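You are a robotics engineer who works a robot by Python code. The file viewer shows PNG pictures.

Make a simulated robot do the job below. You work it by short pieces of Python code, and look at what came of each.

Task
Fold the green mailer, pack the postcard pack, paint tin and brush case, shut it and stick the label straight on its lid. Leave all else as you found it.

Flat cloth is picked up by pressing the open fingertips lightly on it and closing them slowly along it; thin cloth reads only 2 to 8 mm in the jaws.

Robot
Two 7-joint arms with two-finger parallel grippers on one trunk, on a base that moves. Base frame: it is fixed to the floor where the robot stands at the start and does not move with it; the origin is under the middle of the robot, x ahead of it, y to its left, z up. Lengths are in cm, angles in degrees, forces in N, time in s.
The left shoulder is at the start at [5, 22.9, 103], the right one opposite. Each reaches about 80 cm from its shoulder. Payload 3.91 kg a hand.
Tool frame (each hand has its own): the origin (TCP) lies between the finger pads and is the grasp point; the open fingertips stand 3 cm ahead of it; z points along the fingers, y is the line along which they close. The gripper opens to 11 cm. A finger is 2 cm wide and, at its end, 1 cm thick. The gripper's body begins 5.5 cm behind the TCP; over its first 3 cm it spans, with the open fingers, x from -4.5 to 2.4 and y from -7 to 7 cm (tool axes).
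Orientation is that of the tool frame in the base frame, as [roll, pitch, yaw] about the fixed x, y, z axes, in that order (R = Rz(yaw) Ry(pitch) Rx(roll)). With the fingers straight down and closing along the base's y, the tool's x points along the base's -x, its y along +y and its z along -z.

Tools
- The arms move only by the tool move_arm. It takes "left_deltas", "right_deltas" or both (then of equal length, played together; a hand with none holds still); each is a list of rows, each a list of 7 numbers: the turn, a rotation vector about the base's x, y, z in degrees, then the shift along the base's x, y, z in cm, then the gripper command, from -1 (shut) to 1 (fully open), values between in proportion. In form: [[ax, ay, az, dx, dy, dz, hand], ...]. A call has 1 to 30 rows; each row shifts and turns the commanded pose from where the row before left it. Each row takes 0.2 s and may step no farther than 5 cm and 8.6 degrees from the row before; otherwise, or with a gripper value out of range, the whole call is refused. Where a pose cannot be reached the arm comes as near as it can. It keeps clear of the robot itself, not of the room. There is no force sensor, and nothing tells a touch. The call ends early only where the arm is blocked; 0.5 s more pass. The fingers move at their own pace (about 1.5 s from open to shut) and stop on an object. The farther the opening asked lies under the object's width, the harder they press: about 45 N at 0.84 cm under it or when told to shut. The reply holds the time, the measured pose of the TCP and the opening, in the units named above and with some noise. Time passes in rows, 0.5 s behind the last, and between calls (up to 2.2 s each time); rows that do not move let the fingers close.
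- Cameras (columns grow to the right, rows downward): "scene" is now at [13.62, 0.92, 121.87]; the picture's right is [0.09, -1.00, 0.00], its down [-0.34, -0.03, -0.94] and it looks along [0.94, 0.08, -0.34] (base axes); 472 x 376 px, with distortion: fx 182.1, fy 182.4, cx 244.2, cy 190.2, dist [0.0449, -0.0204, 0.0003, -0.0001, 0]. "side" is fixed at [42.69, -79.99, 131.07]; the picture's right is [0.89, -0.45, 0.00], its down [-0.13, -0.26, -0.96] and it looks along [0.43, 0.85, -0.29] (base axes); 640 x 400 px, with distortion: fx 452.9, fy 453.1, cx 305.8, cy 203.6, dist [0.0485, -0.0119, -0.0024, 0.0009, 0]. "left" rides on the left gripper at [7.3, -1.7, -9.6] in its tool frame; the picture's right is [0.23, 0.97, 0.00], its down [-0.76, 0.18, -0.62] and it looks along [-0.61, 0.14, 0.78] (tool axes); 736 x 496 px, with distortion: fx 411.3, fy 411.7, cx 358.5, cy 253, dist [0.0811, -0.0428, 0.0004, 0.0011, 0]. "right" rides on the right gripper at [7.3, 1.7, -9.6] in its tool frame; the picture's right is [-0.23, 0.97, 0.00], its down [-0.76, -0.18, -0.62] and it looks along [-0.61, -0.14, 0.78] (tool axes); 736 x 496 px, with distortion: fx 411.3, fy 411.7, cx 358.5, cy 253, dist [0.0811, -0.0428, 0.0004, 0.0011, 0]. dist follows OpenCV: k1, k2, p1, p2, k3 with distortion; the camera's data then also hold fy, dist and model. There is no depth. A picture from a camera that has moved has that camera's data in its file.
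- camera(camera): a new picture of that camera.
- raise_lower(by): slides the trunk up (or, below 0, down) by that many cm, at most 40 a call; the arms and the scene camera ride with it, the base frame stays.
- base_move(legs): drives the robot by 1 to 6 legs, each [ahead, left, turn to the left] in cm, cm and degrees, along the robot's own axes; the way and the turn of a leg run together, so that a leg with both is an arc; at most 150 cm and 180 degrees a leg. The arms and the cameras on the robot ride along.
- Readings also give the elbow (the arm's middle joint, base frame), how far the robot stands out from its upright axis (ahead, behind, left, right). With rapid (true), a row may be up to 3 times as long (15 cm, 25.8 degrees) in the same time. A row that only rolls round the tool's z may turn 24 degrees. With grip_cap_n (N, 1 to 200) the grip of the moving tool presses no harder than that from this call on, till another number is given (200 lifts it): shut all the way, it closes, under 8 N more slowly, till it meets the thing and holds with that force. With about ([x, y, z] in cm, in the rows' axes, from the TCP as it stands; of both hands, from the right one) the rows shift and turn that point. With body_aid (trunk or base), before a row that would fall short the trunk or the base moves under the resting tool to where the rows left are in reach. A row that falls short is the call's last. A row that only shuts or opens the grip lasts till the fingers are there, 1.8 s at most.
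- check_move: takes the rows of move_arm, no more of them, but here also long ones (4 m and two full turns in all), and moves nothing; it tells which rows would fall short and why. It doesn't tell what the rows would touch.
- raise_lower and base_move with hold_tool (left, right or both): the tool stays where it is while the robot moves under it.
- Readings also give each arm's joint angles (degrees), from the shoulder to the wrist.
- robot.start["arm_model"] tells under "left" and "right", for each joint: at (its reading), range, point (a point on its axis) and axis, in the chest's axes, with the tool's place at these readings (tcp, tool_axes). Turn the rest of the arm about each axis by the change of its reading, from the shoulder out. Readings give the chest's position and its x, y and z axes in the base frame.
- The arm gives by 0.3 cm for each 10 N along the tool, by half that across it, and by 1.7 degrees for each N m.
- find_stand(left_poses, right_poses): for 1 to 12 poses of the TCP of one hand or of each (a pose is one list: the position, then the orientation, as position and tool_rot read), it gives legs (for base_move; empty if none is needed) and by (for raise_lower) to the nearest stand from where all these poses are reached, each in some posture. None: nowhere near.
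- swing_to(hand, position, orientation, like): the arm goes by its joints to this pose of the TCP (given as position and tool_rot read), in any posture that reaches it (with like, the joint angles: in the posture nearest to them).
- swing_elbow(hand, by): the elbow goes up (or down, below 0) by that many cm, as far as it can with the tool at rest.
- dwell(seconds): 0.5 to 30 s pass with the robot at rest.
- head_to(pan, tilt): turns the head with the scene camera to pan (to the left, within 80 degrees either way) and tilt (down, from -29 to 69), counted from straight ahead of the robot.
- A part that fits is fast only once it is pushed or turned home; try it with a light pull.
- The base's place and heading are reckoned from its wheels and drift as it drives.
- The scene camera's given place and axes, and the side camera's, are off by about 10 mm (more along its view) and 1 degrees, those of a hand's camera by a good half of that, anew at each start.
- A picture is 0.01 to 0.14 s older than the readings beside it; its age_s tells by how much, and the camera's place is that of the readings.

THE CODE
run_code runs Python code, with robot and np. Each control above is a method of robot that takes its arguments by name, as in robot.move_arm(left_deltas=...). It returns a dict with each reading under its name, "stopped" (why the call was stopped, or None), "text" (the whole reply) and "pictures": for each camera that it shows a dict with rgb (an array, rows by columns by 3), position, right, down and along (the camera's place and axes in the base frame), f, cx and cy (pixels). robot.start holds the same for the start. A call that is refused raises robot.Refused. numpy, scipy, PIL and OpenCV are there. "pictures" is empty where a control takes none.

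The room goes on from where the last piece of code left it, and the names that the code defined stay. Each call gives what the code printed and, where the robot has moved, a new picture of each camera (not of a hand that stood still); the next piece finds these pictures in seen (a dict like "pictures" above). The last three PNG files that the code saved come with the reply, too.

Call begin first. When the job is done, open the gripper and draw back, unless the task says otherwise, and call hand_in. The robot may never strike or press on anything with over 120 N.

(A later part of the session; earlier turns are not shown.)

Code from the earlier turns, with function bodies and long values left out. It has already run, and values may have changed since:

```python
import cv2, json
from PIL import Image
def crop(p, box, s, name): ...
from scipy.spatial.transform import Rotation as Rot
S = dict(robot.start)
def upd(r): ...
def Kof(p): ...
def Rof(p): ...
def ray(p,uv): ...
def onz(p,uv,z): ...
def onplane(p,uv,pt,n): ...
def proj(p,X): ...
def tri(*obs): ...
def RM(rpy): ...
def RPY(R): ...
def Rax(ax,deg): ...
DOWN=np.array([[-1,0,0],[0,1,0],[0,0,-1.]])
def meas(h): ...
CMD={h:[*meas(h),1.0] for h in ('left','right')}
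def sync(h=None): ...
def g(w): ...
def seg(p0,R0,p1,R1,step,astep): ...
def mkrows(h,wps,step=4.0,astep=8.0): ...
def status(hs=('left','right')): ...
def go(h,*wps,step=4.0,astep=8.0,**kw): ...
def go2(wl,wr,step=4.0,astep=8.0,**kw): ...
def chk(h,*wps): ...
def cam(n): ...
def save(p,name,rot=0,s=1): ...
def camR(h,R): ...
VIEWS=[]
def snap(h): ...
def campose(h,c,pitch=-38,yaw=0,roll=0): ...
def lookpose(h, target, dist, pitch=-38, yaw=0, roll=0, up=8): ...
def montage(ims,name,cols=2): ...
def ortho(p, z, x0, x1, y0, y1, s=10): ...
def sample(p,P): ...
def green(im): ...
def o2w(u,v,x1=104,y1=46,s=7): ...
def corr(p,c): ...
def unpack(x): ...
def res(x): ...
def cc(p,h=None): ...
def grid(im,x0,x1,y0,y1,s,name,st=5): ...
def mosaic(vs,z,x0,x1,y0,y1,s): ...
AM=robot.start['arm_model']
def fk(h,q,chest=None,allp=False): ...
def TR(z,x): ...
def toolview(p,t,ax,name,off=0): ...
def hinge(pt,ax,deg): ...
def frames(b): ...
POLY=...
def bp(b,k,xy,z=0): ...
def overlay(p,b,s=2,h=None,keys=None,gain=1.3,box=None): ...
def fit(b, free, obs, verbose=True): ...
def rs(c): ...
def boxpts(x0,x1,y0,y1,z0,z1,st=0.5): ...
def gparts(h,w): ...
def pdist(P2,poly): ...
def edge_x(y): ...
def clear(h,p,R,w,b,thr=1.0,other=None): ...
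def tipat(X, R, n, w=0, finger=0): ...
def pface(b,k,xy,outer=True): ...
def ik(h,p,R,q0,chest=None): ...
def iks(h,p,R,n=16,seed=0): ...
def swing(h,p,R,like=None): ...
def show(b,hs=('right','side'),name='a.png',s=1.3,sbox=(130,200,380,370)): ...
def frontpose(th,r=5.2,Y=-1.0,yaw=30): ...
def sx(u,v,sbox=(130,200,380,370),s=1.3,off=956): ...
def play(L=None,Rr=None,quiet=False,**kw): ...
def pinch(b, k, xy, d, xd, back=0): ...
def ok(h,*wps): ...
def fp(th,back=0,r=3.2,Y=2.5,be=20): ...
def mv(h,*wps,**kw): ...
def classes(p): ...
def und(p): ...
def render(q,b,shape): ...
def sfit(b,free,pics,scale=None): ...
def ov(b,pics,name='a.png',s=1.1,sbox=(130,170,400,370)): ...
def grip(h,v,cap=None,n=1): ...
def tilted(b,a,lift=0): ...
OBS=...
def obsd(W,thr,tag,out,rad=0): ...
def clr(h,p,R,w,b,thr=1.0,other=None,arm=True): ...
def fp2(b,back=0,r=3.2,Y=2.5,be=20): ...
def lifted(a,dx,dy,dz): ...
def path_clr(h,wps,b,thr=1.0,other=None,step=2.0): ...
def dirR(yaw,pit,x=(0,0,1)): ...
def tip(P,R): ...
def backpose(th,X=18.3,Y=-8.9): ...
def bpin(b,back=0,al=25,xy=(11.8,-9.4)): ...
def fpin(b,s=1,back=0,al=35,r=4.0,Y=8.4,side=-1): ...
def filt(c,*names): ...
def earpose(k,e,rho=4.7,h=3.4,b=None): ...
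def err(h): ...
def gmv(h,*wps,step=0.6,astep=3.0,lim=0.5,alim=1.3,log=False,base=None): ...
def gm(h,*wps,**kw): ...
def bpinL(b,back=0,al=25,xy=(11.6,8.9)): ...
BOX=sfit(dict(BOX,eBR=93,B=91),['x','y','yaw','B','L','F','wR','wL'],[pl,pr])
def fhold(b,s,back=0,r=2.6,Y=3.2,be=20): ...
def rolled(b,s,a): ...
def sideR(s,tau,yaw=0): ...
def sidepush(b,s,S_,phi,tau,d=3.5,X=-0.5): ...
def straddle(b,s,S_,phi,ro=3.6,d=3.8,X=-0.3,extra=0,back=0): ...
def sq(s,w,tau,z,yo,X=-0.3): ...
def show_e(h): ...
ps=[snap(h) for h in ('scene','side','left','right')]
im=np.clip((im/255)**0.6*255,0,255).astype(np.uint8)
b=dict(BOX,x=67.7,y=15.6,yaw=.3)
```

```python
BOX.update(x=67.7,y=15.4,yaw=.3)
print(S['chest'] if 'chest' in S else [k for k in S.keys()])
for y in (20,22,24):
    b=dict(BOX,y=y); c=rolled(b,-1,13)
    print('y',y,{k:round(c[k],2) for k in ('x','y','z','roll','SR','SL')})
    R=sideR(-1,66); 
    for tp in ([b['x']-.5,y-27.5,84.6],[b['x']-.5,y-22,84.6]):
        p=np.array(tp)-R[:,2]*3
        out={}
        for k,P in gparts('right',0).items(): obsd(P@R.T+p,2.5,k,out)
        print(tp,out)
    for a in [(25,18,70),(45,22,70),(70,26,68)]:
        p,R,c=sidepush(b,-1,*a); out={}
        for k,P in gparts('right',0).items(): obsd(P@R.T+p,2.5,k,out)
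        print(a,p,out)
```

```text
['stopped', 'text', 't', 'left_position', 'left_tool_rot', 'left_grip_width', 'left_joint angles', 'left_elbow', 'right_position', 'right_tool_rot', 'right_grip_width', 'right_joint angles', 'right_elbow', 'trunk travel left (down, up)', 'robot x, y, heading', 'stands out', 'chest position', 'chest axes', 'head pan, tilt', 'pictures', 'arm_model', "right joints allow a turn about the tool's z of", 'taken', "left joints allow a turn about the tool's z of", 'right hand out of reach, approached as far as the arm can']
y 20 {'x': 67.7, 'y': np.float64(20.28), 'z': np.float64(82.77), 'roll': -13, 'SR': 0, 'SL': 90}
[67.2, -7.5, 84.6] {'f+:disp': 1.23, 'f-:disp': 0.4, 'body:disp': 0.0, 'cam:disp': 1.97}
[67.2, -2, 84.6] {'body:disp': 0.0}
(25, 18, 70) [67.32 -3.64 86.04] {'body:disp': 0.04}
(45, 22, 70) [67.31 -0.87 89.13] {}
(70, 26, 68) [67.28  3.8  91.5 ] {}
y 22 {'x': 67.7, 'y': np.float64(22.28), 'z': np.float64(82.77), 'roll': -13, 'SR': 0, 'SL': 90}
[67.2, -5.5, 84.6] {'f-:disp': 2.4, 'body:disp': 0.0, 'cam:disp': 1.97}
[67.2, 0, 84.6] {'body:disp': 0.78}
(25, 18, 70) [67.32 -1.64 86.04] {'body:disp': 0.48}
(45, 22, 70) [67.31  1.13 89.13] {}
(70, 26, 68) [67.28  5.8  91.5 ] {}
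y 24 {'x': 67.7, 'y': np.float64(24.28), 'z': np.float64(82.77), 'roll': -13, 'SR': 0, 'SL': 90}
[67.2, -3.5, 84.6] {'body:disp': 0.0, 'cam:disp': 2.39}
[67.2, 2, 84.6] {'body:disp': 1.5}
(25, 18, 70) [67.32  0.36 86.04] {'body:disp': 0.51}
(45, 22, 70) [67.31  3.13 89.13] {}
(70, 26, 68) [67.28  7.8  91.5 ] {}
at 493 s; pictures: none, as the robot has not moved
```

```python
print(S['chest position'],S['robot x, y, heading'])
for y,ro,zt in ((25,18,87),(26,18,86.8),(27,16,86)):
    b=dict(BOX,y=y); c=rolled(b,-1,ro)
    print('y',y,'flap tip',bp(c,'iR',(0,-25.55)),'at22',bp(c,'iR',(0,-22)),'wingL',bp(c,'wL',(21,15.88)))
    R=sideR(-1,68)
    for tp in ([b['x']-.5,y-25.5,zt+1],[b['x']-.5,y-21.5,zt]):
        p=np.array(tp)-R[:,2]*3
        print(' ',tp,clr('right',p,R,0,c,2.5))
    p,Rh=fhold(c,1); print(' hold',p,clr('left',p,Rh,0.3,c,1.5))
    for a in [(32,18,70),(45,22,70),(70,26,68)]:
        p,R,c=sidepush(b,-1,*a)
        print(' ',a,p,clr('right',p,R,0,c,2.5))
b=dict(BOX,y=26)
for a in [(32,18,70),(70,26,68),(90,58,44),(90,130,12)]:
    p,R,c=sidepush(b,-1,*a); print(a,iks('right',p,R,8)[:2])
for c in (BOX,b,rolled(b,-1,18)):
    p,R=fhold(c,1); print(p,iks('left',p,R,8)[:3])
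```

```text
[29.85, 14.43, 116.98] [29.76, 14.22, 0.0]
y 25 flap tip [67.83  1.23 91.58] at22 [67.81  4.6  90.48] wingL [74.08 45.06 92.31]
  [67.2, -0.5, 88] {'body:disp': 1.2}
  [67.2, 3.5, 87] {'f+:iR': 1.84, 'arm:disp': 3.34}
 hold [60.85 31.16 87.45] {'f+:F': 0.07, 'f-:F': 0.07}
  (32, 18, 70) [67.32  2.13 87.18] {'f+:iR': 0.0, 'f-:iR': 0.91, 'body:disp': 1.92, 'arm:disp': 1.8}
  (45, 22, 70) [67.31  4.13 89.13] {'f+:iR': 0.0, 'f-:tR': 2.4, 'f-:iR': 0.72}
  (70, 26, 68) [67.28  8.8  91.5 ] {'f+:iR': 0.0, 'f-:SR': 2.3, 'f-:tR': 1.71, 'f-:iR': 0.29}
y 26 flap tip [67.83  2.23 91.58] at22 [67.81  5.6  90.48] wingL [74.08 46.06 92.31]
  [67.2, 0.5, 87.8] {'body:disp': 2.11}
  [67.2, 4.5, 86.8] {'f+:iR': 2.02, 'arm:disp': 3.15}
 hold [60.85 32.16 87.45] {'f+:F': 0.07, 'f-:F': 0.07}
  (32, 18, 70) [67.32  3.13 87.18] {'f+:iR': 0.0, 'f-:iR': 0.91, 'body:disp': 2.33, 'arm:disp': 1.97}
  (45, 22, 70) [67.31  5.13 89.13] {'f+:iR': 0.0, 'f-:tR': 2.4, 'f-:iR': 0.72}
  (70, 26, 68) [67.28  9.8  91.5 ] {'f+:iR': 0.0, 'f-:SR': 2.3, 'f-:tR': 1.71, 'f-:iR': 0.29}
y 27 flap tip [67.83  2.86 90.36] at22 [67.81  6.27 89.39] wingL [74.08 46.64 92.63]
  [67.2, 1.5, 87] {'f+:iR': 2.41, 'arm:disp': 3.34}
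  [67.2, 5.5, 86] {'f+:iR': 1.5, 'arm:disp': 2.48}
 hold [60.85 32.92 87.29] {'f+:F': 0.07, 'f-:F': 0.07}
  (32, 18, 70) [67.32  4.13 87.18] {'f+:iR': 0.0, 'f-:iR': 0.91, 'arm:disp': 2.28}
  (45, 22, 70) [67.31  6.13 89.13] {'f+:iR': 0.0, 'f-:tR': 2.4, 'f-:iR': 0.72}
  (70, 26, 68) [67.28 10.8  91.5 ] {'f+:iR': 0.0, 'f-:SR': 2.3, 'f-:tR': 1.71, 'f-:iR': 0.29}
(32, 18, 70) [(25, array([  75.,   58., -117.,  105.,   -4.,   34.,  147.]), array([ 52., -34., 111.])), (13, array([  62.,   60., -100.,  105.,  -20.,   35.,  159.]), array([ 50., -34., 109.]))]
(70, 26, 68) [(20, array([  86.,   49., -122.,  112.,    1.,   21.,  152.]), array([ 56., -31., 114.])), (12, array([  46.,   53.,  -73.,  112.,  -59.,   35., -160.]), array([ 50., -32., 103.]))]
(90, 58, 44) [(29, array([  93.,   33., -114.,  115.,   94.,  -26.,   74.]), array([ 62., -24., 117.])), (29, array([  93.,   33., -114.,  115.,  -86.,   25., -106.]), array([ 62., -24., 117.]))]
(90, 130, 12) [(38, array([  83.,   15., -100.,  103.,  -99.,   68.,  -91.]), array([ 65., -15., 113.])), (32, array([  97.,   11., -115.,  103.,   92.,  -53.,   90.]), array([ 66., -12., 120.]))]
[60.86 19.59 85.69] [(17, array([  91.,   34., -120.,  127.,   67.,  -46.,    9.]), array([ 61.,  53., 116.])), (0, array([  51.,   39.,  -78.,  127., -121.,   76.,  172.]), array([ 55.,  56., 101.])), (0, array([  51.,   39.,  -78.,  127., -121.,   76.,  172.]), array([ 55.,  56., 101.]))]
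[60.86 30.19 85.69] [(13, array([  64.,   62.,  -91.,  131., -110.,   60.,  159.]), array([ 49.,  64., 110.])), (13, array([  90.,   58., -121.,  131.,   72.,  -47.,  -15.]), array([ 52.,  63., 116.])), (11, array([  74.,   62., -103.,  131., -109.,   56.,  161.]), array([ 50.,  64., 112.]))]
[60.85 32.16 87.45] [(16, array([  95.,   71., -129.,  128.,  -81.,   31.,  130.]), array([ 46.,  66., 117.])), (16, array([ 67.,  75., -97., 128., -86.,  40., 132.]), array([ 44.,  67., 113.])), (16, array([  81.,   74., -113.,  128.,  -84.,   36.,  131.]), array([ 45.,  67., 115.]))]
at 493 s; pictures: none, as the robot has not moved
```

```python
Rr=CMD['right'][1]
w=[([63.5,17,97],Rr,g(11)),([62,12,103],Rr,g(3)),([61,0,103],TR([0,0,-1],[0,-1,0]),g(0))]
path_clr('right',w,BOX,1.5)
mv('right',*w)
mv('left',([62,34,103],DOWN,g(3)))
status()
print(clr('right',*meas('right'),0,dict(BOX,y=5.4),3),clr('left',*meas('left'),3,dict(BOX,y=5.4),3))
```

```text
right {}
right pos [ 60.94   0.03 102.71] rpy [179.9   0.2 -89.9] w 0.0 err [-0.06  0.03 -0.29] [0.2 0.1 0.1] J [92.0, 46.7, -79.7, 133.5, 99.2, -97.4, -2.5] elb [57.76, -29.57, 117.41]
left pos [ 61.84  34.09 103.19] rpy [-179.6    0.6 -179.6] w 3.03 err [-0.16  0.09  0.19] [-0.4 -0.6  0.4] J [97.4, 58.6, -87.0, 134.2, 98.9, -93.5, 76.3] elb [52.51, 62.81, 120.12]
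left pos [ 61.84  34.09 103.19] rpy [-179.6    0.6 -179.6] w 3.03 err [-0.16  0.09  0.19] [-0.4 -0.6  0.4] J [97.4, 58.6, -87.0, 134.2, 98.9, -93.5, 76.3] elb [52.51, 62.81, 120.12]
right pos [ 60.91   0.07 102.66] rpy [180.    0.  -89.8] w 0.0 err [-0.09  0.07 -0.34] [0.  0.  0.2] J [90.8, 46.7, -80.9, 133.8, 97.3, -96.6, -2.4] elb [57.8, -29.4, 118.1]
{} {}
at 496 s; pictures: scene, right, left, side
```

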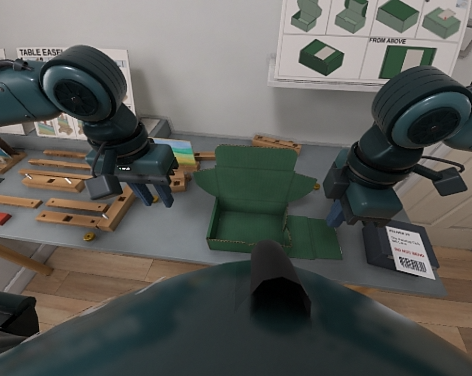

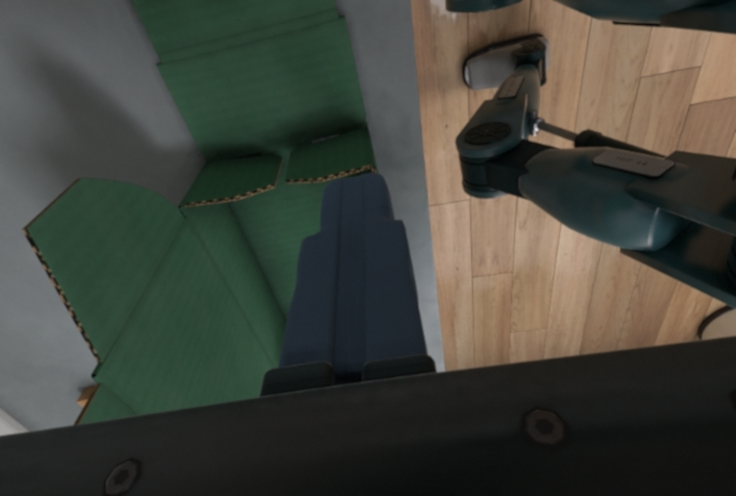

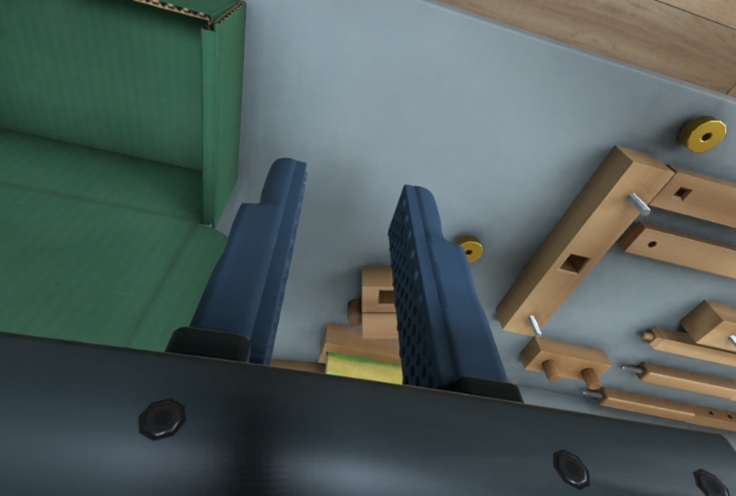

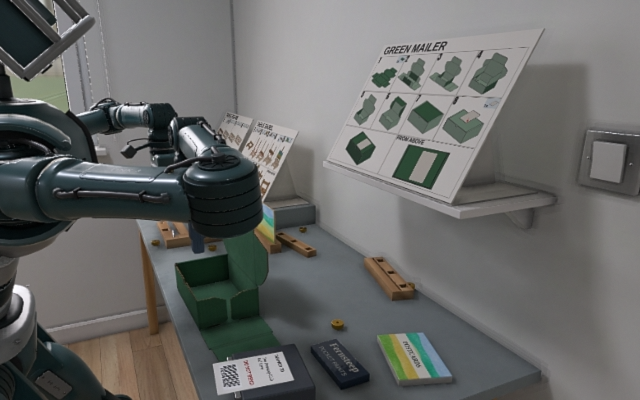

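```python
p1=[snap('right'),snap('left')]
r=upd(robot.base_move(legs=[[0,10,0]])); print(r['stopped'],S['robot x, y, heading']); sync()
status()
Rr=TR([0,0,-1],[0,-1,0])
mv('right',([61,-3,103],Rr,g(0)))
p,R=fhold(BOX,1,back=9)
w=[([62,34,102],Rax('z',-45)@DOWN,g(3)),(p+[0,0,2],R,g(3)),(p,R,g(3))]
path_clr('left',w,BOX,1.5)
mv('left',*w); status()
pl=snap('left'); pr=snap('right'); sd=snap('side')
b=sfit(BOX,['x','y','yaw','L','wR'],[pl,pr,sd])
ov(b,[pl,pr,sd])
```

```text
None [30.03, 24.48, 0.2]
left pos [ 61.78  44.26 103.11] rpy [-179.6    0.3 -180. ] w 3.03 err [0. 0. 0.] [0. 0. 0.] J [97.3, 58.4, -87.0, 134.1, 98.9, -93.5, 75.9] elb [52.53, 72.67, 119.8]
right pos [ 60.84  10.28 102.78] rpy [179.8  -0.1 -89.8] w 0.0 err [0. 0. 0.] [0. 0. 0.] J [90.9, 46.7, -80.9, 133.8, 97.3, -96.7, -2.4] elb [57.96, -19.58, 118.08]
right pos [ 61.05  -3.14 102.91] rpy [179.9   0.2 -89.8] w 0.0 err [ 0.05 -0.14 -0.09] [0.2 0.1 0.2] J [87.6, 76.0, -76.9, 135.4, 97.4, -97.9, -30.1] elb [44.54, -27.85, 117.26]
left {}
left pos [60.67 22.54 94.2 ] rpy [178.4  20.   89.4] w 3.03 err [ 0.05 -0.13  0.06] [-0.01 -0.   -0.35] J [81.2, 25.5, -93.2, 125.0, 74.4, -69.3, 10.4] elb [63.42, 58.99, 113.03]
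left pos [60.67 22.54 94.2 ] rpy [178.4  20.   89.4] w 3.03 err [ 0.05 -0.13  0.06] [-0.01 -0.   -0.35] J [81.2, 25.5, -93.2, 125.0, 74.4, -69.3, 10.4] elb [63.42, 58.99, 113.03]
right pos [ 61.01  -3.25 102.82] rpy [179.9   0.1 -89.8] w 0.0 err [ 0.01 -0.25 -0.18] [0.1 0.1 0.2] J [89.0, 76.0, -78.4, 135.6, 97.4, -97.6, -29.9] elb [44.46, -27.85, 117.57]
{'x': 68.1, 'y': 15.42, 'yaw': -0.23, 'L': 0.11, 'wR': -4.47} cost 9.9
at 502 s; pictures: scene, right, left, side
```

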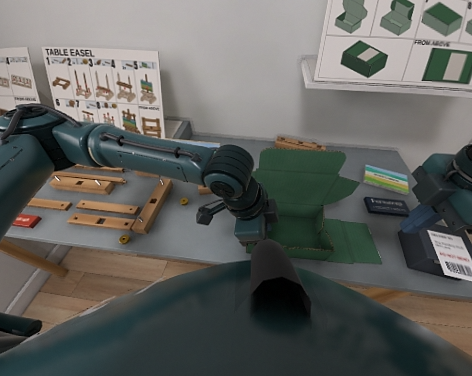

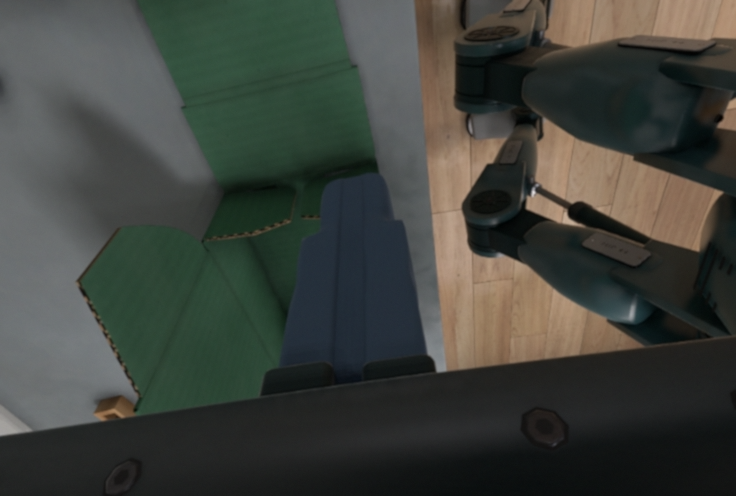

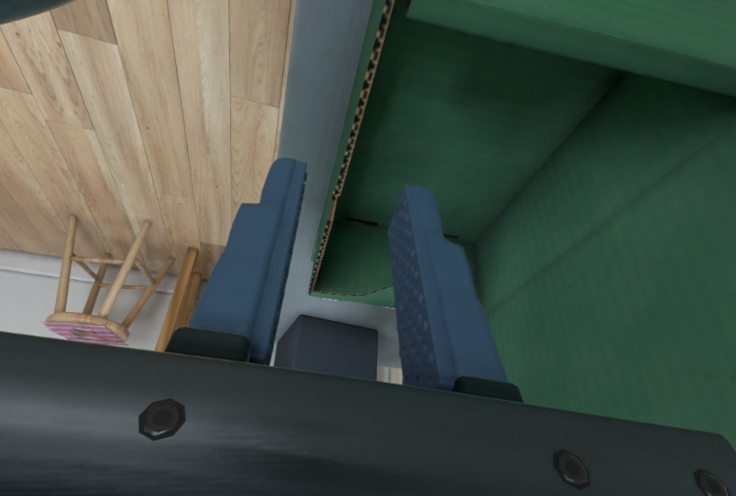

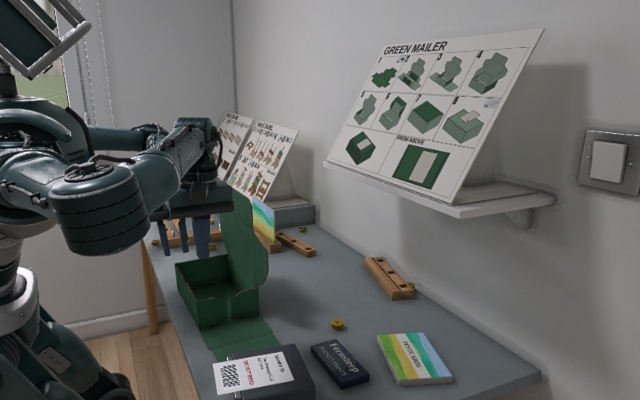

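```python
ov(b,[pl,pr,sd],'ov1.png')
import os; print(os.getcwd(),[f for f in os.listdir('.') if f.endswith('png')])
```

```text
/workdir/runs/start0 ['a.png', 'v0.png', 'v1.png', 'c.png', 'v2.png', 'ov1.png', 'b.png']
at 502 s; pictures: none, as the robot has not moved
```

View /workdir/runs/start0/ov1.png

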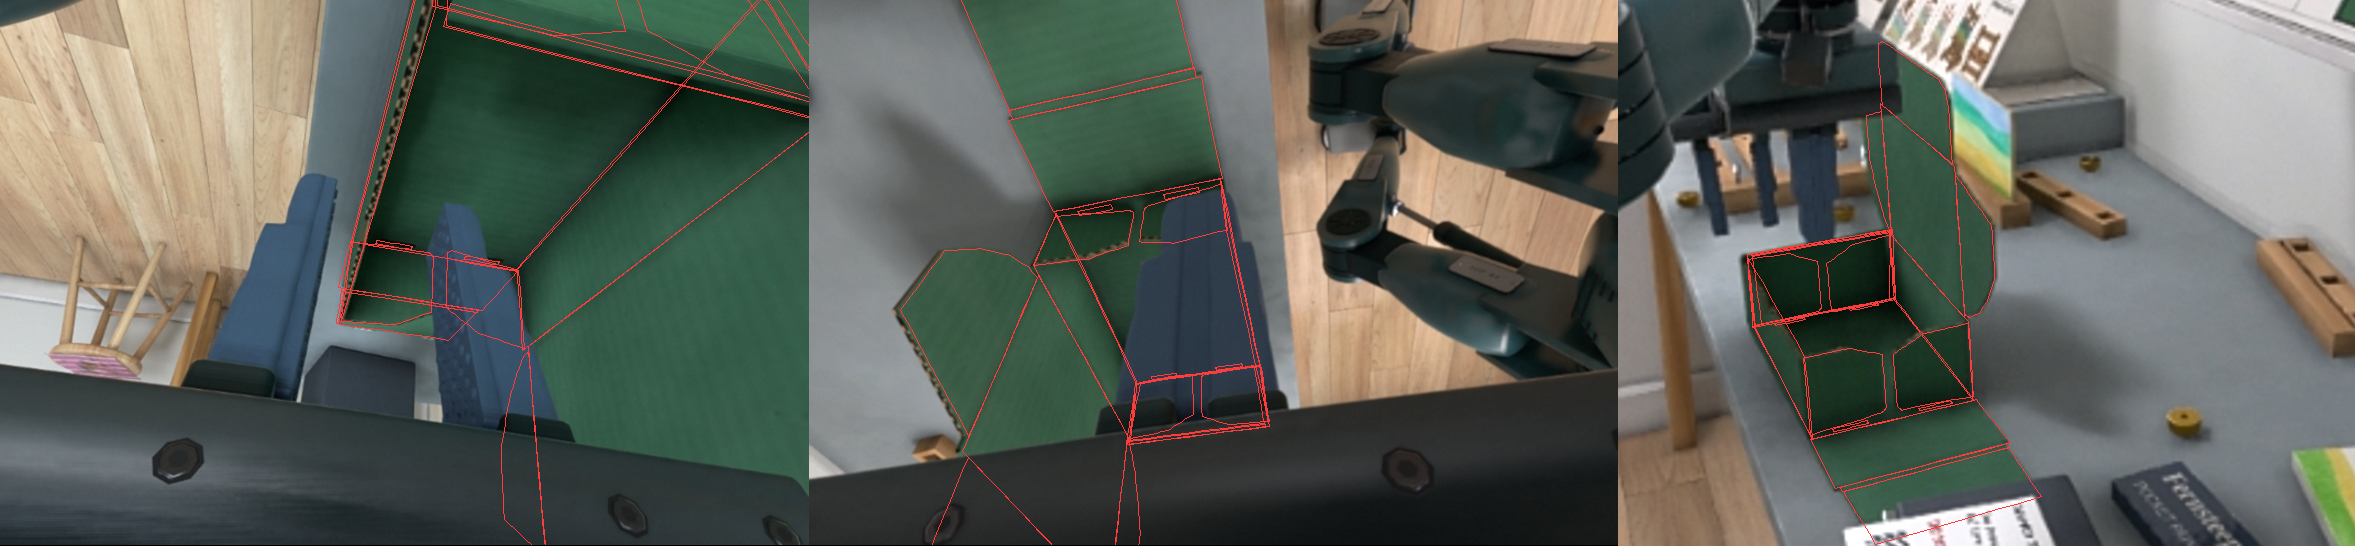

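```python
BOX.update(b)
p0,R=fhold(BOX,1,back=6); p,R=fhold(BOX,1)
path_clr('left',[(p0,R,g(3)),(p,R,g(3))],BOX,1.0)
mv('left',(p0,R,g(3)))
gm('left',(p,R,g(3)),step=1.5)
grip('left',-1,cap=45)
status(['left'])
b2=dict(BOX,y=26.0,yaw=0,x=68.1,z=BOX['z']+.15)
p1,R1=fhold(dict(BOX,z=BOX['z']+.15),1); p2,R2=fhold(b2,1)
gm('left',(p1,R1),(p2,R2),step=1.5)
b2['z']=80.35
gm('left',fhold(b2,1))
BOX.update(b2); status()
mv('right',([63,2,103],Rr,g(0)))
pl=snap('left'); pr=snap('right'); sd=snap('side')
b=sfit(BOX,['x','y','yaw'],[pl,pr,sd])
ov(b,[pr,sd])
```

```text
left {}
left pos [61.35 21.64 91.31] rpy [178.3  20.1  89.1] w 3.03 err [ 0.19 -0.09 -0.01] [-0.11 -0.1  -0.09] J [78.3, 23.5, -95.5, 121.3, 70.9, -67.3, 8.8] elb [63.19, 58.05, 111.15]
guarded ok, max dev [0.32 0.3 ]
left width 0.27
left pos [61.24 19.73 85.79] rpy [178.2  20.1  89. ] w 0.27 err [-0.06  0.06  0.1 ] [-0.11 -0.19 -0.15] J [72.0, 19.2, -99.9, 114.8, 63.2, -63.6, 8.8] elb [63.15, 55.94, 108.1]
guarded ok, max dev [0.32 0.45]
guarded ok, max dev [0.31 0.3 ]
left pos [61.37 30.27 85.93] rpy [178.2  20.2  89.4] w 0.23 err [0.09 0.04 0.24] [-0.21 -0.19  0.02] J [73.4, 40.3, -102.3, 125.9, 64.5, -59.3, -0.7] elb [58.48, 65.92, 109.84]
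right pos [ 61.02  -3.23 102.8 ] rpy [179.8   0.1 -89.8] w 0.0 err [ 0.02 -0.23 -0.2 ] [0.1 0.2 0.2] J [88.9, 76.0, -78.5, 135.6, 97.3, -97.5, -29.9] elb [44.46, -27.85, 117.57]
right pos [ 62.95   1.88 102.9 ] rpy [179.8   0.1 -89.8] w 0.0 err [-0.05 -0.12 -0.1 ] [0.1 0.2 0.2] J [88.6, 63.7, -78.6, 132.3, 96.5, -98.0, -20.9] elb [50.83, -25.15, 117.53]
{'x': 68.29, 'y': 25.97, 'yaw': -0.46} cost 7.4
at 513 s; pictures: scene, right, left, side, a.png
```

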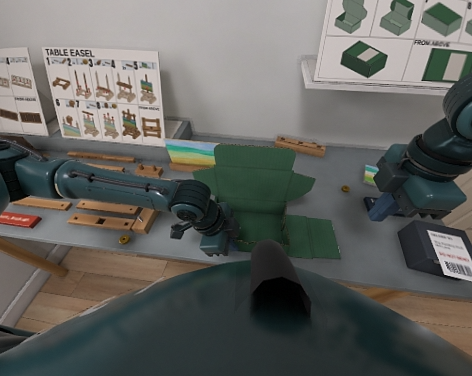

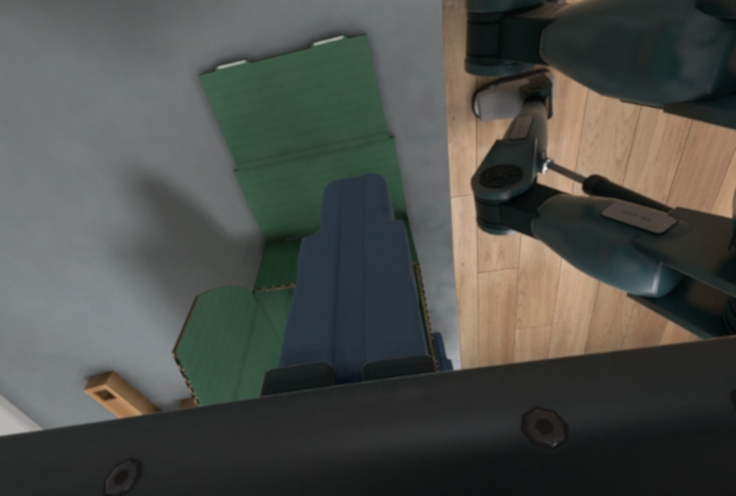

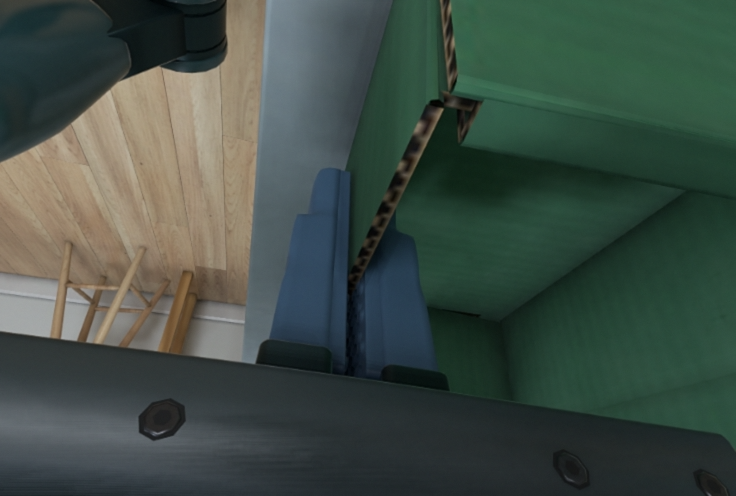

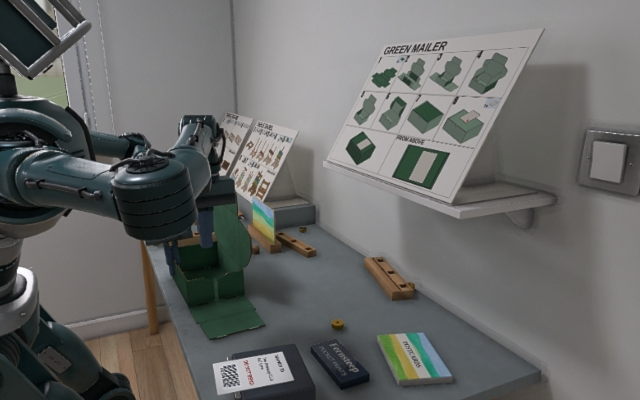

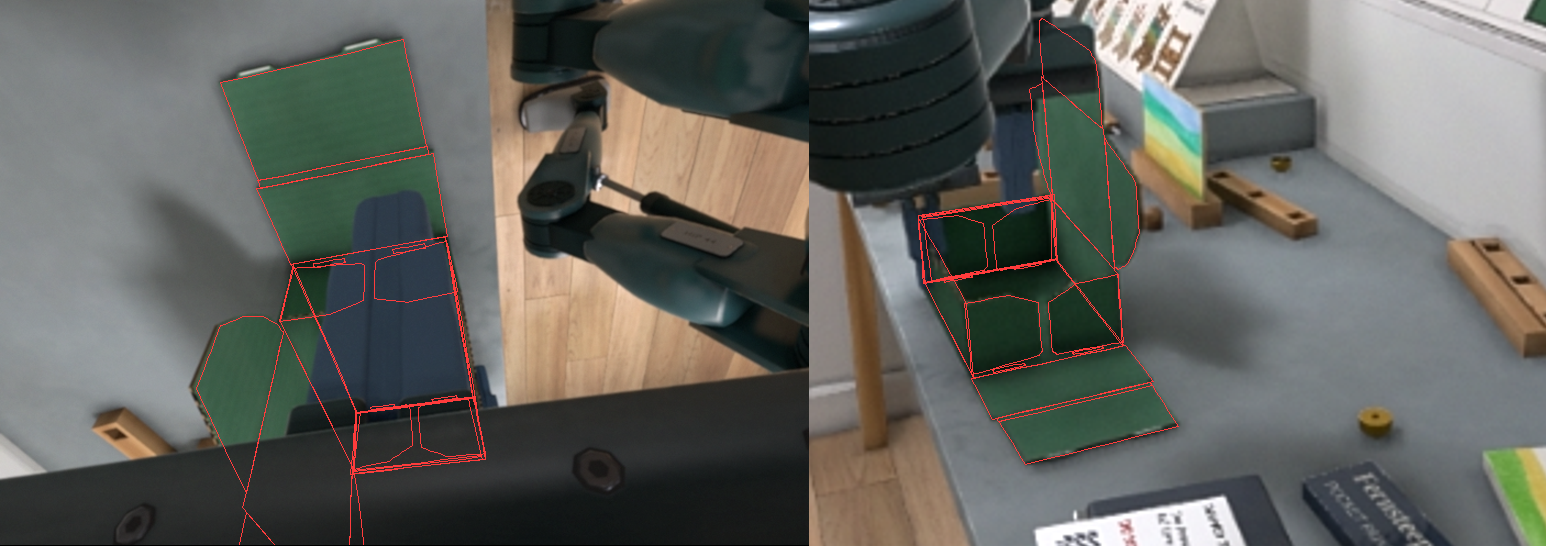

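```python
BOX.update(x=68.15,y=26.0,yaw=-0.1)
s=-1; R68=sideR(s,68)
pre=[([64,-2,102],TR([0,0,-1],[-1,-1,0]),g(0)),([66,-4,101],DOWN,g(0)),([67.5,-5,97],sideR(s,35),g(0)),([67.6,-5.5,93],R68,g(0))]
ins=[(np.array([67.6,-1.0,88.6])-R68[:,2]*3,R68),(np.array([67.6,4.5,86.8])-R68[:,2]*3,R68)]
seq=[(32,18,70),(45,22,70),(58,24,69),(70,26,68),(78,27,66),(85,29,63),(89,35,58),(90,45,52),(90,58,44),(90,70,36),(90,82,28),(90,94,20)]
push=[sidepush(BOX,s,*a)[:2] for a in seq]+[sidepush(BOX,s,*a,d=4)[:2] for a in [(90,104,16),(90,118,14),(90,130,12)]]
print(ok('right',*pre,*ins,*push))
q=np.array(S['right_joint angles']); p,R,_=CMD['right']
for w in pre+ins+push:
    rv,d,n=seg(p,R,np.array(w[0],float),w[1],2,6)
    for i in range(1,n+1): q,e=ik('right',p+d*i/n,Rot.from_rotvec(rv*i/n,degrees=True).as_matrix()@R,q)
    p,R=np.array(w[0],float),w[1]; print(p.round(1),q.round(),round(e,2),fk('right',q,allp=True)[2][3].round())
print(AM['right']['range'])
path_clr('right',pre,BOX,2.5); 
c=rolled(BOX,-1,18)
for w in ins: print(clr('right',w[0],w[1],0,c,2.5))
```

```text
True
[ 64.  -2. 102.] [ 88.  70. -80. 130.  94. -97.  15.] 0.0 [ 47. -27. 117.]
[ 66.  -4. 101.] [ 87.  71. -81. 125.  92. -95.  54.] 0.0 [ 47. -27. 117.]
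[67.5 -5.  97. ] [ 75.  83. -83. 112. 118. -68.  21.] 0.0 [ 41. -29. 116.]
[67.6 -5.5 93. ] [ 59.  80. -87.  94. 158. -67. -21.] 0.0 [ 41. -29. 114.]
[67.6 -3.8 89.7] [ 56.  76. -89.  93. 159. -63. -24.] 0.0 [ 43. -28. 112.]
[67.6  1.7 87.9] [ 55.  72. -90.  97. 157. -54. -23.] 0.0 [ 45. -27. 111.]
[67.6  3.1 87.2] [ 53.  69. -89.  96. 160. -52. -25.] 0.0 [ 45. -27. 110.]
[67.6  5.1 89.1] [ 55.  70. -89. 101. 158. -49. -21.] 0.0 [ 45. -27. 110.]
[67.6  7.4 90.6] [ 58.  69. -90. 105. 155. -45. -15.] 0.0 [ 46. -27. 111.]
[67.6  9.8 91.5] [ 61.  67. -91. 108. 151. -41. -10.] 0.0 [ 47. -26. 111.]
[67.6 11.5 92. ] [ 64.  66. -94. 111. 147. -37.  -4.] 0.0 [ 48. -26. 111.]
[67.6 13.2 92.5] [ 69.  64. -97. 113. 141. -34.   5.] 0.0 [ 50. -25. 112.]
[67.6 14.7 92.8] [  77.   61. -103.  115.  132.  -31.   17.] 0.0 [ 51. -24. 113.]
[67.6 15.8 92.9] [  85.   57. -110.  117.  122.  -29.   30.] 0.0 [ 53. -23. 115.]
[67.6 16.9 92.7] [  94.   51. -117.  119.  111.  -29.   47.] 0.0 [ 56. -21. 118.]
[67.6 17.7 92.3] [ 100.   45. -121.  119.  102.  -32.   61.] 0.0 [ 58. -19. 120.]
[67.6 18.5 91.7] [ 103.   38. -124.  118.   97.  -36.   71.] 0.0 [ 60. -16. 122.]
[67.6 19.1 90.9] [ 105.   31. -125.  116.   95.  -40.   79.] 0.0 [ 62. -13. 124.]
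[67.6 19.8 90.2] [ 105.   27. -126.  115.   94.  -43.   82.] 0.0 [ 63. -11. 124.]
[67.6 19.6 89.2] [ 105.   25. -127.  114.   93.  -43.   83.] 0.0 [ 63. -10. 124.]
[67.6 19.3 88.4] [ 105.   24. -127.  113.   92.  -44.   84.] 0.0 [ 63.  -9. 124.]
[[-66.0, 170.0], [-23.0, 147.0], [-147.0, 147.0], [2.0, 144.0], [-164.0, 164.0], [-115.0, 115.0], [-172.0, 172.0]]
right {}
{'body:disp': 1.25}
{'f+:iR': 2.02, 'arm:disp': 3.15}
at 513 s; pictures: scene, side
```

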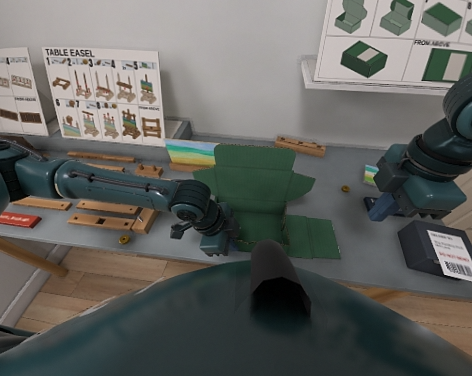

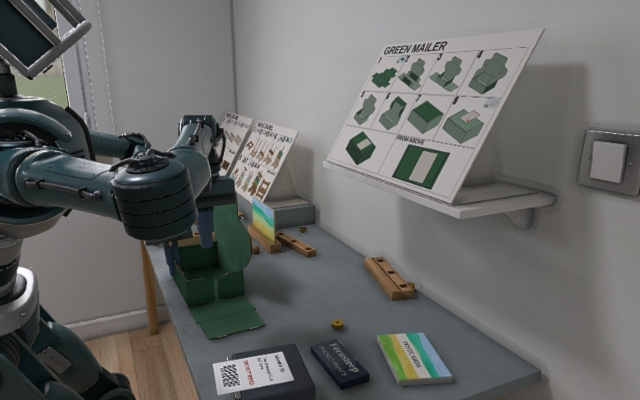

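```python
mv('right',*pre)
c=rolled(BOX,-1,18)
gm('left',*[fhold(rolled(BOX,-1,a),1) for a in (6,12,18)],step=1.2)
status()
pr=snap('right'); sd=snap('side')
b=sfit(c,['SR','iR'],[pr,sd])
ov(b,[pr,sd]); print(bp(b,'iR',(0,-25.55)),bp(b,'iR',(0,-22)))
```

```text
right pos [67.69 -5.65 93.08] rpy [112.2   0.  179.7] w 0.0 err [ 0.09 -0.15  0.08] [-0.2  0.  -0.3] J [55.9, 80.2, -83.0, 94.2, 157.5, -66.6, -19.9] elb [41.06, -28.56, 113.74]
guarded ok, max dev [0.33 0.58]
left pos [61.44 32.18 87.5 ] rpy [177.8  37.9  89.2] w 0.23 err [ 0.1  -0.03  0.05] [ 0.09 -0.31  0.19] J [69.2, 55.0, -100.3, 128.2, 72.9, -39.7, -18.2] elb [52.59, 72.14, 110.3]
right pos [67.69 -5.67 93.1 ] rpy [112.2   0.2 179.7] w 0.0 err [ 0.09 -0.17  0.1 ] [-0.2 -0.2 -0.3] J [55.8, 80.2, -82.9, 94.1, 157.6, -66.6, -20.0] elb [41.44, -28.83, 113.73]
{'SR': -2.07, 'iR': 6.41} cost 11.8
[68.11  2.33 91.79] [68.11  5.62 90.45]
at 522 s; pictures: scene, right, left, side, a.png
```

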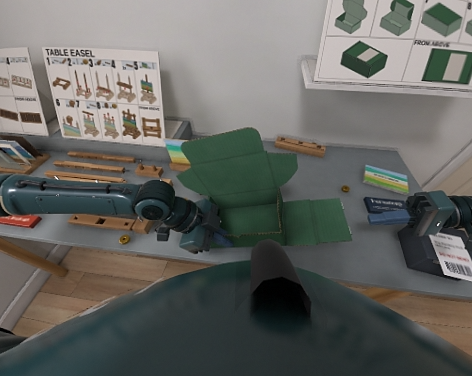

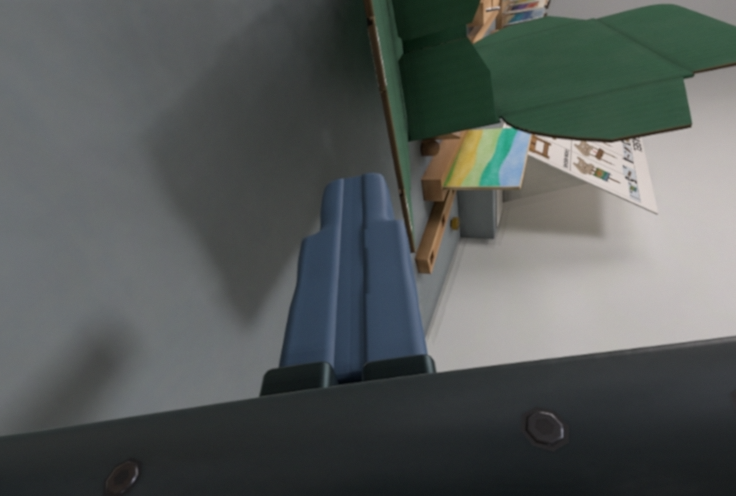

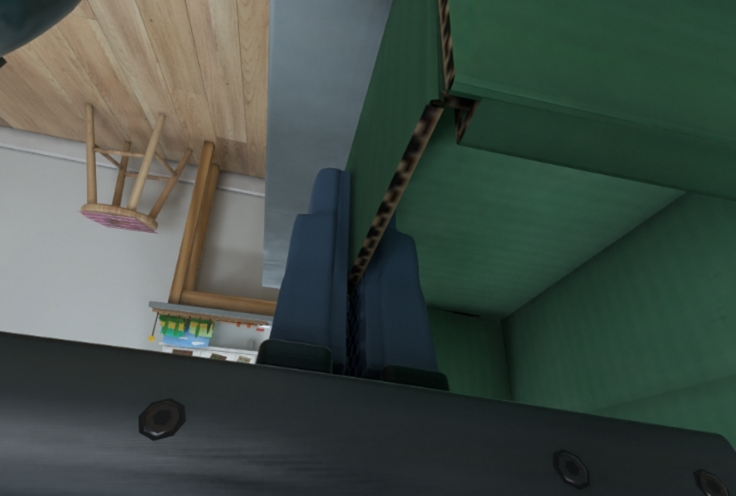

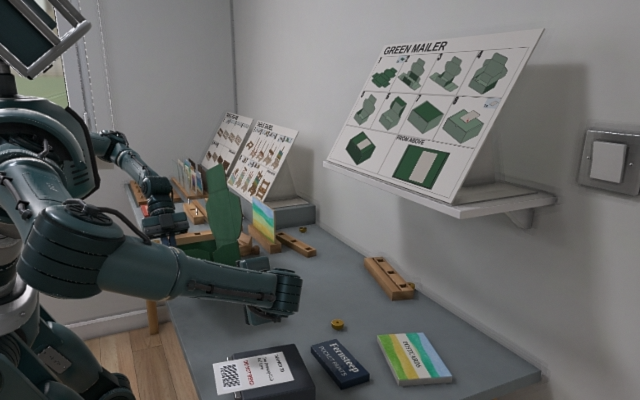

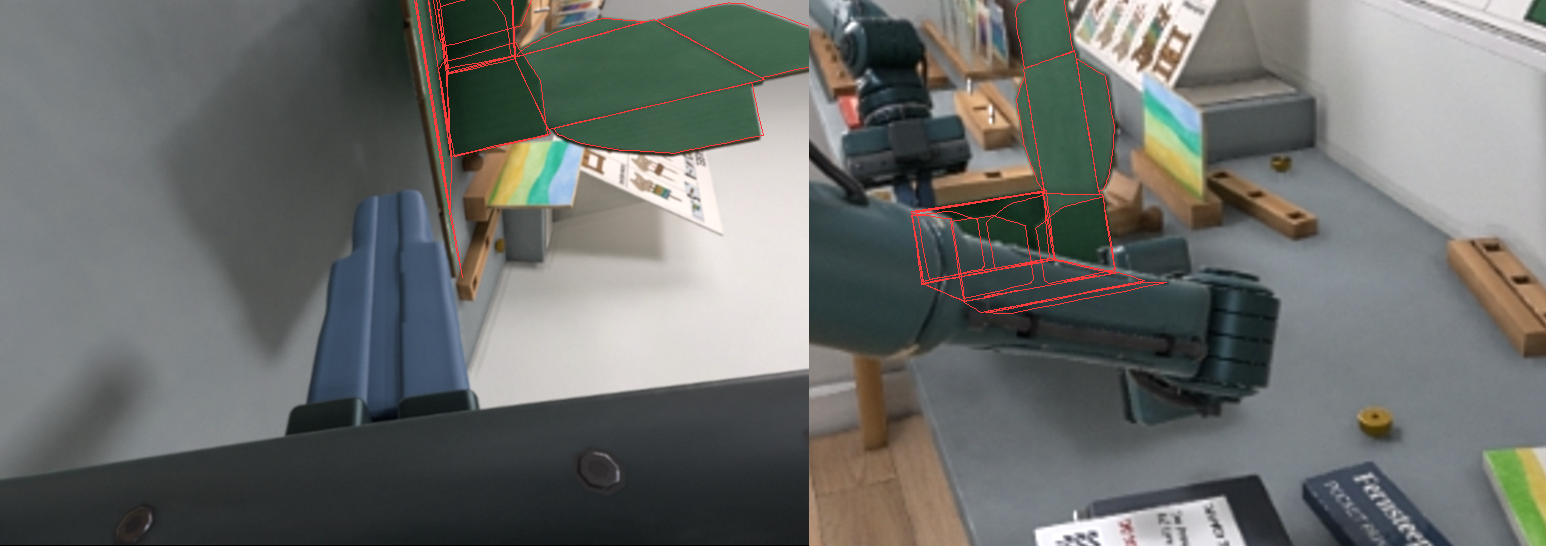

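```python
p,R,_=sidepush(BOX,s,35,18,69)
w=[(np.array([67.6,-0.3,89.2])-R68[:,2]*3,R68),(np.array([67.6,3,87.8])-R68[:,2]*3,R68),(p,R)]
path_clr('right',w,c,2.5)
gm('right',*w,step=1.5)
gm('left',*[fhold(rolled(BOX,-1,a),1) for a in (12,6,0)],step=1.2)
status()
pr=snap('right'); sd=snap('side'); pl=snap('left')
c=sidepush(BOX,s,35,18,69)[2]
b=sfit(c,['SR','iR'],[pr,sd])
ov(b,[pr,pl])
```

```text
right {'f+:iR': (1.62, 2), 'body:disp': (2.14, 0), 'arm:disp': (2.89, 2)}
guarded ok, max dev [0.25 0.41]
guarded ok, max dev [0.31 0.76]
left pos [61.41 30.25 85.92] rpy [178.2  20.4  89.4] w 0.23 err [0.07 0.01 0.23] [-0.41 -0.19  0.12] J [73.3, 40.7, -101.4, 126.4, 64.8, -59.7, -0.7] elb [58.52, 66.24, 109.22]
right pos [67.8   3.43 87.67] rpy [111.2   0.1 179.8] w 0.0 err [ 0.19 -0.07 -0.02] [-0.2 -0.1 -0.1] J [52.9, 70.5, -86.9, 98.9, 156.5, -51.4, -21.0] elb [45.18, -26.82, 109.63]
{'SR': 27.21, 'iR': -10.47} cost 15.1
at 532 s; pictures: scene, right, left, side, a.png
```

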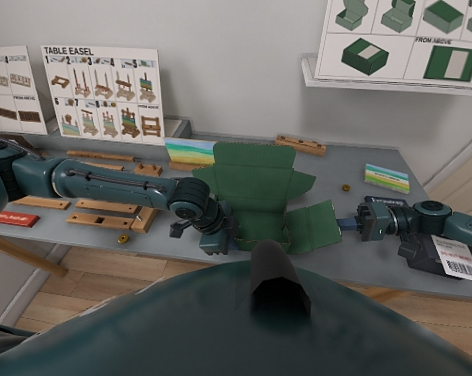

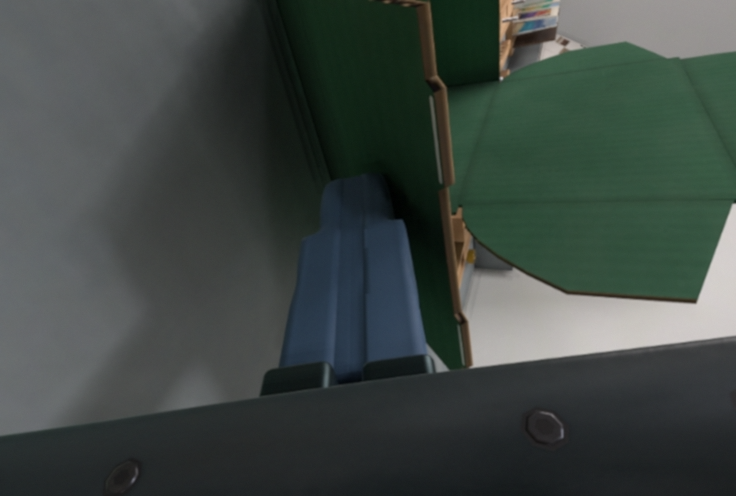

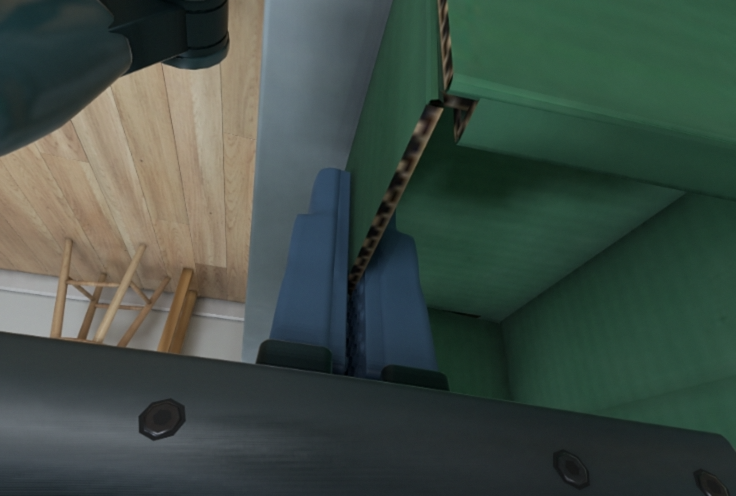

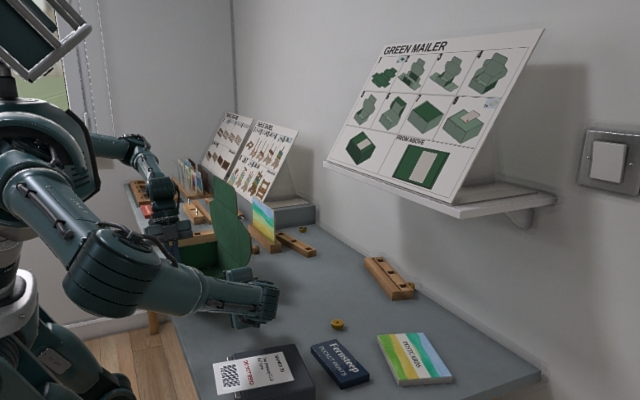

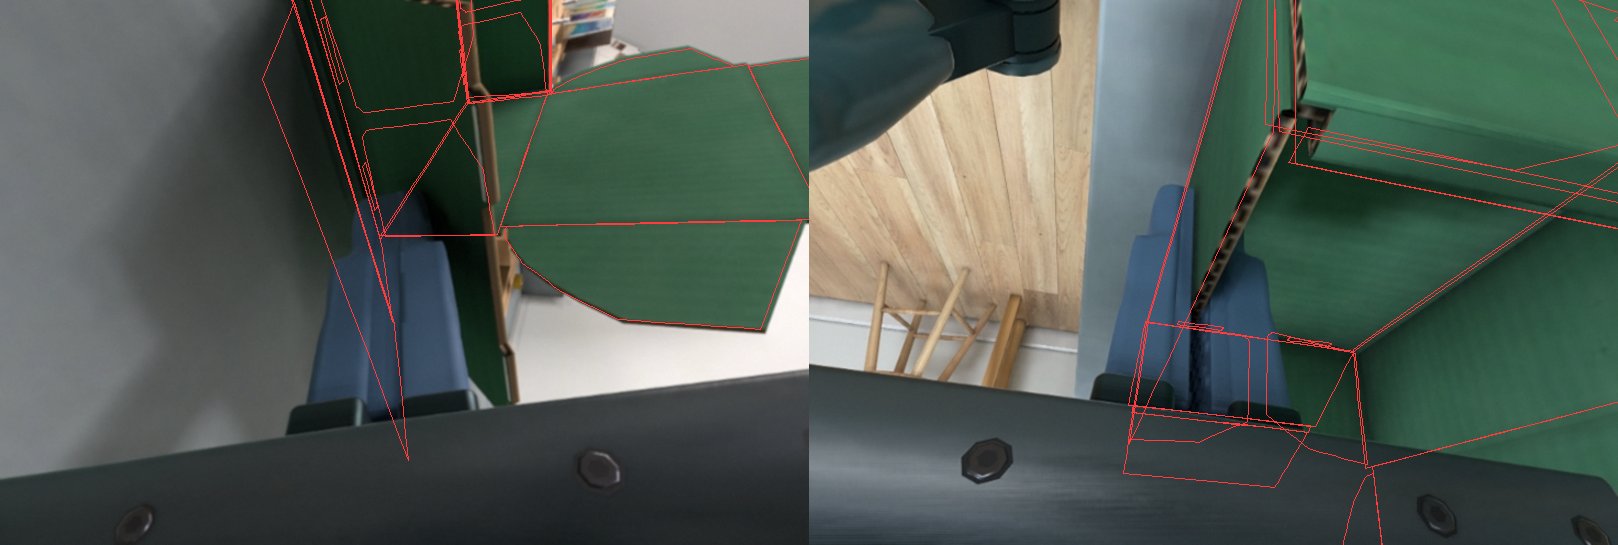

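```python
seq=[(45,22,70),(58,24,69),(70,26,68),(78,27,66),(85,29,63),(89,35,58),(90,45,52)]
gm('right',*[sidepush(BOX,s,*a)[:2] for a in seq],step=1.0)
status()
pr=snap('right'); sd=snap('side'); pl=snap('left')
c=sidepush(BOX,s,*seq[-1])[2]
ov(c,[pr,sd])
```

```text
guarded ok, max dev [0.37 0.62]
left pos [61.31 30.39 85.8 ] rpy [178.1  20.2  89.7] w 0.23 err [-0.03  0.15  0.11] [-0.21 -0.28  0.45] J [73.7, 40.8, -101.2, 126.7, 65.1, -60.2, -0.4] elb [58.55, 66.38, 109.39]
right pos [67.8  15.44 92.94] rpy [128.2  -0.1 179.8] w 0.0 err [ 0.17 -0.32  0.05] [-0.2  0.1 -0.1] J [78.6, 59.0, -100.5, 117.9, 116.6, -34.1, 35.3] elb [52.91, -23.76, 112.91]
at 543 s; pictures: scene, right, side, a.png
```

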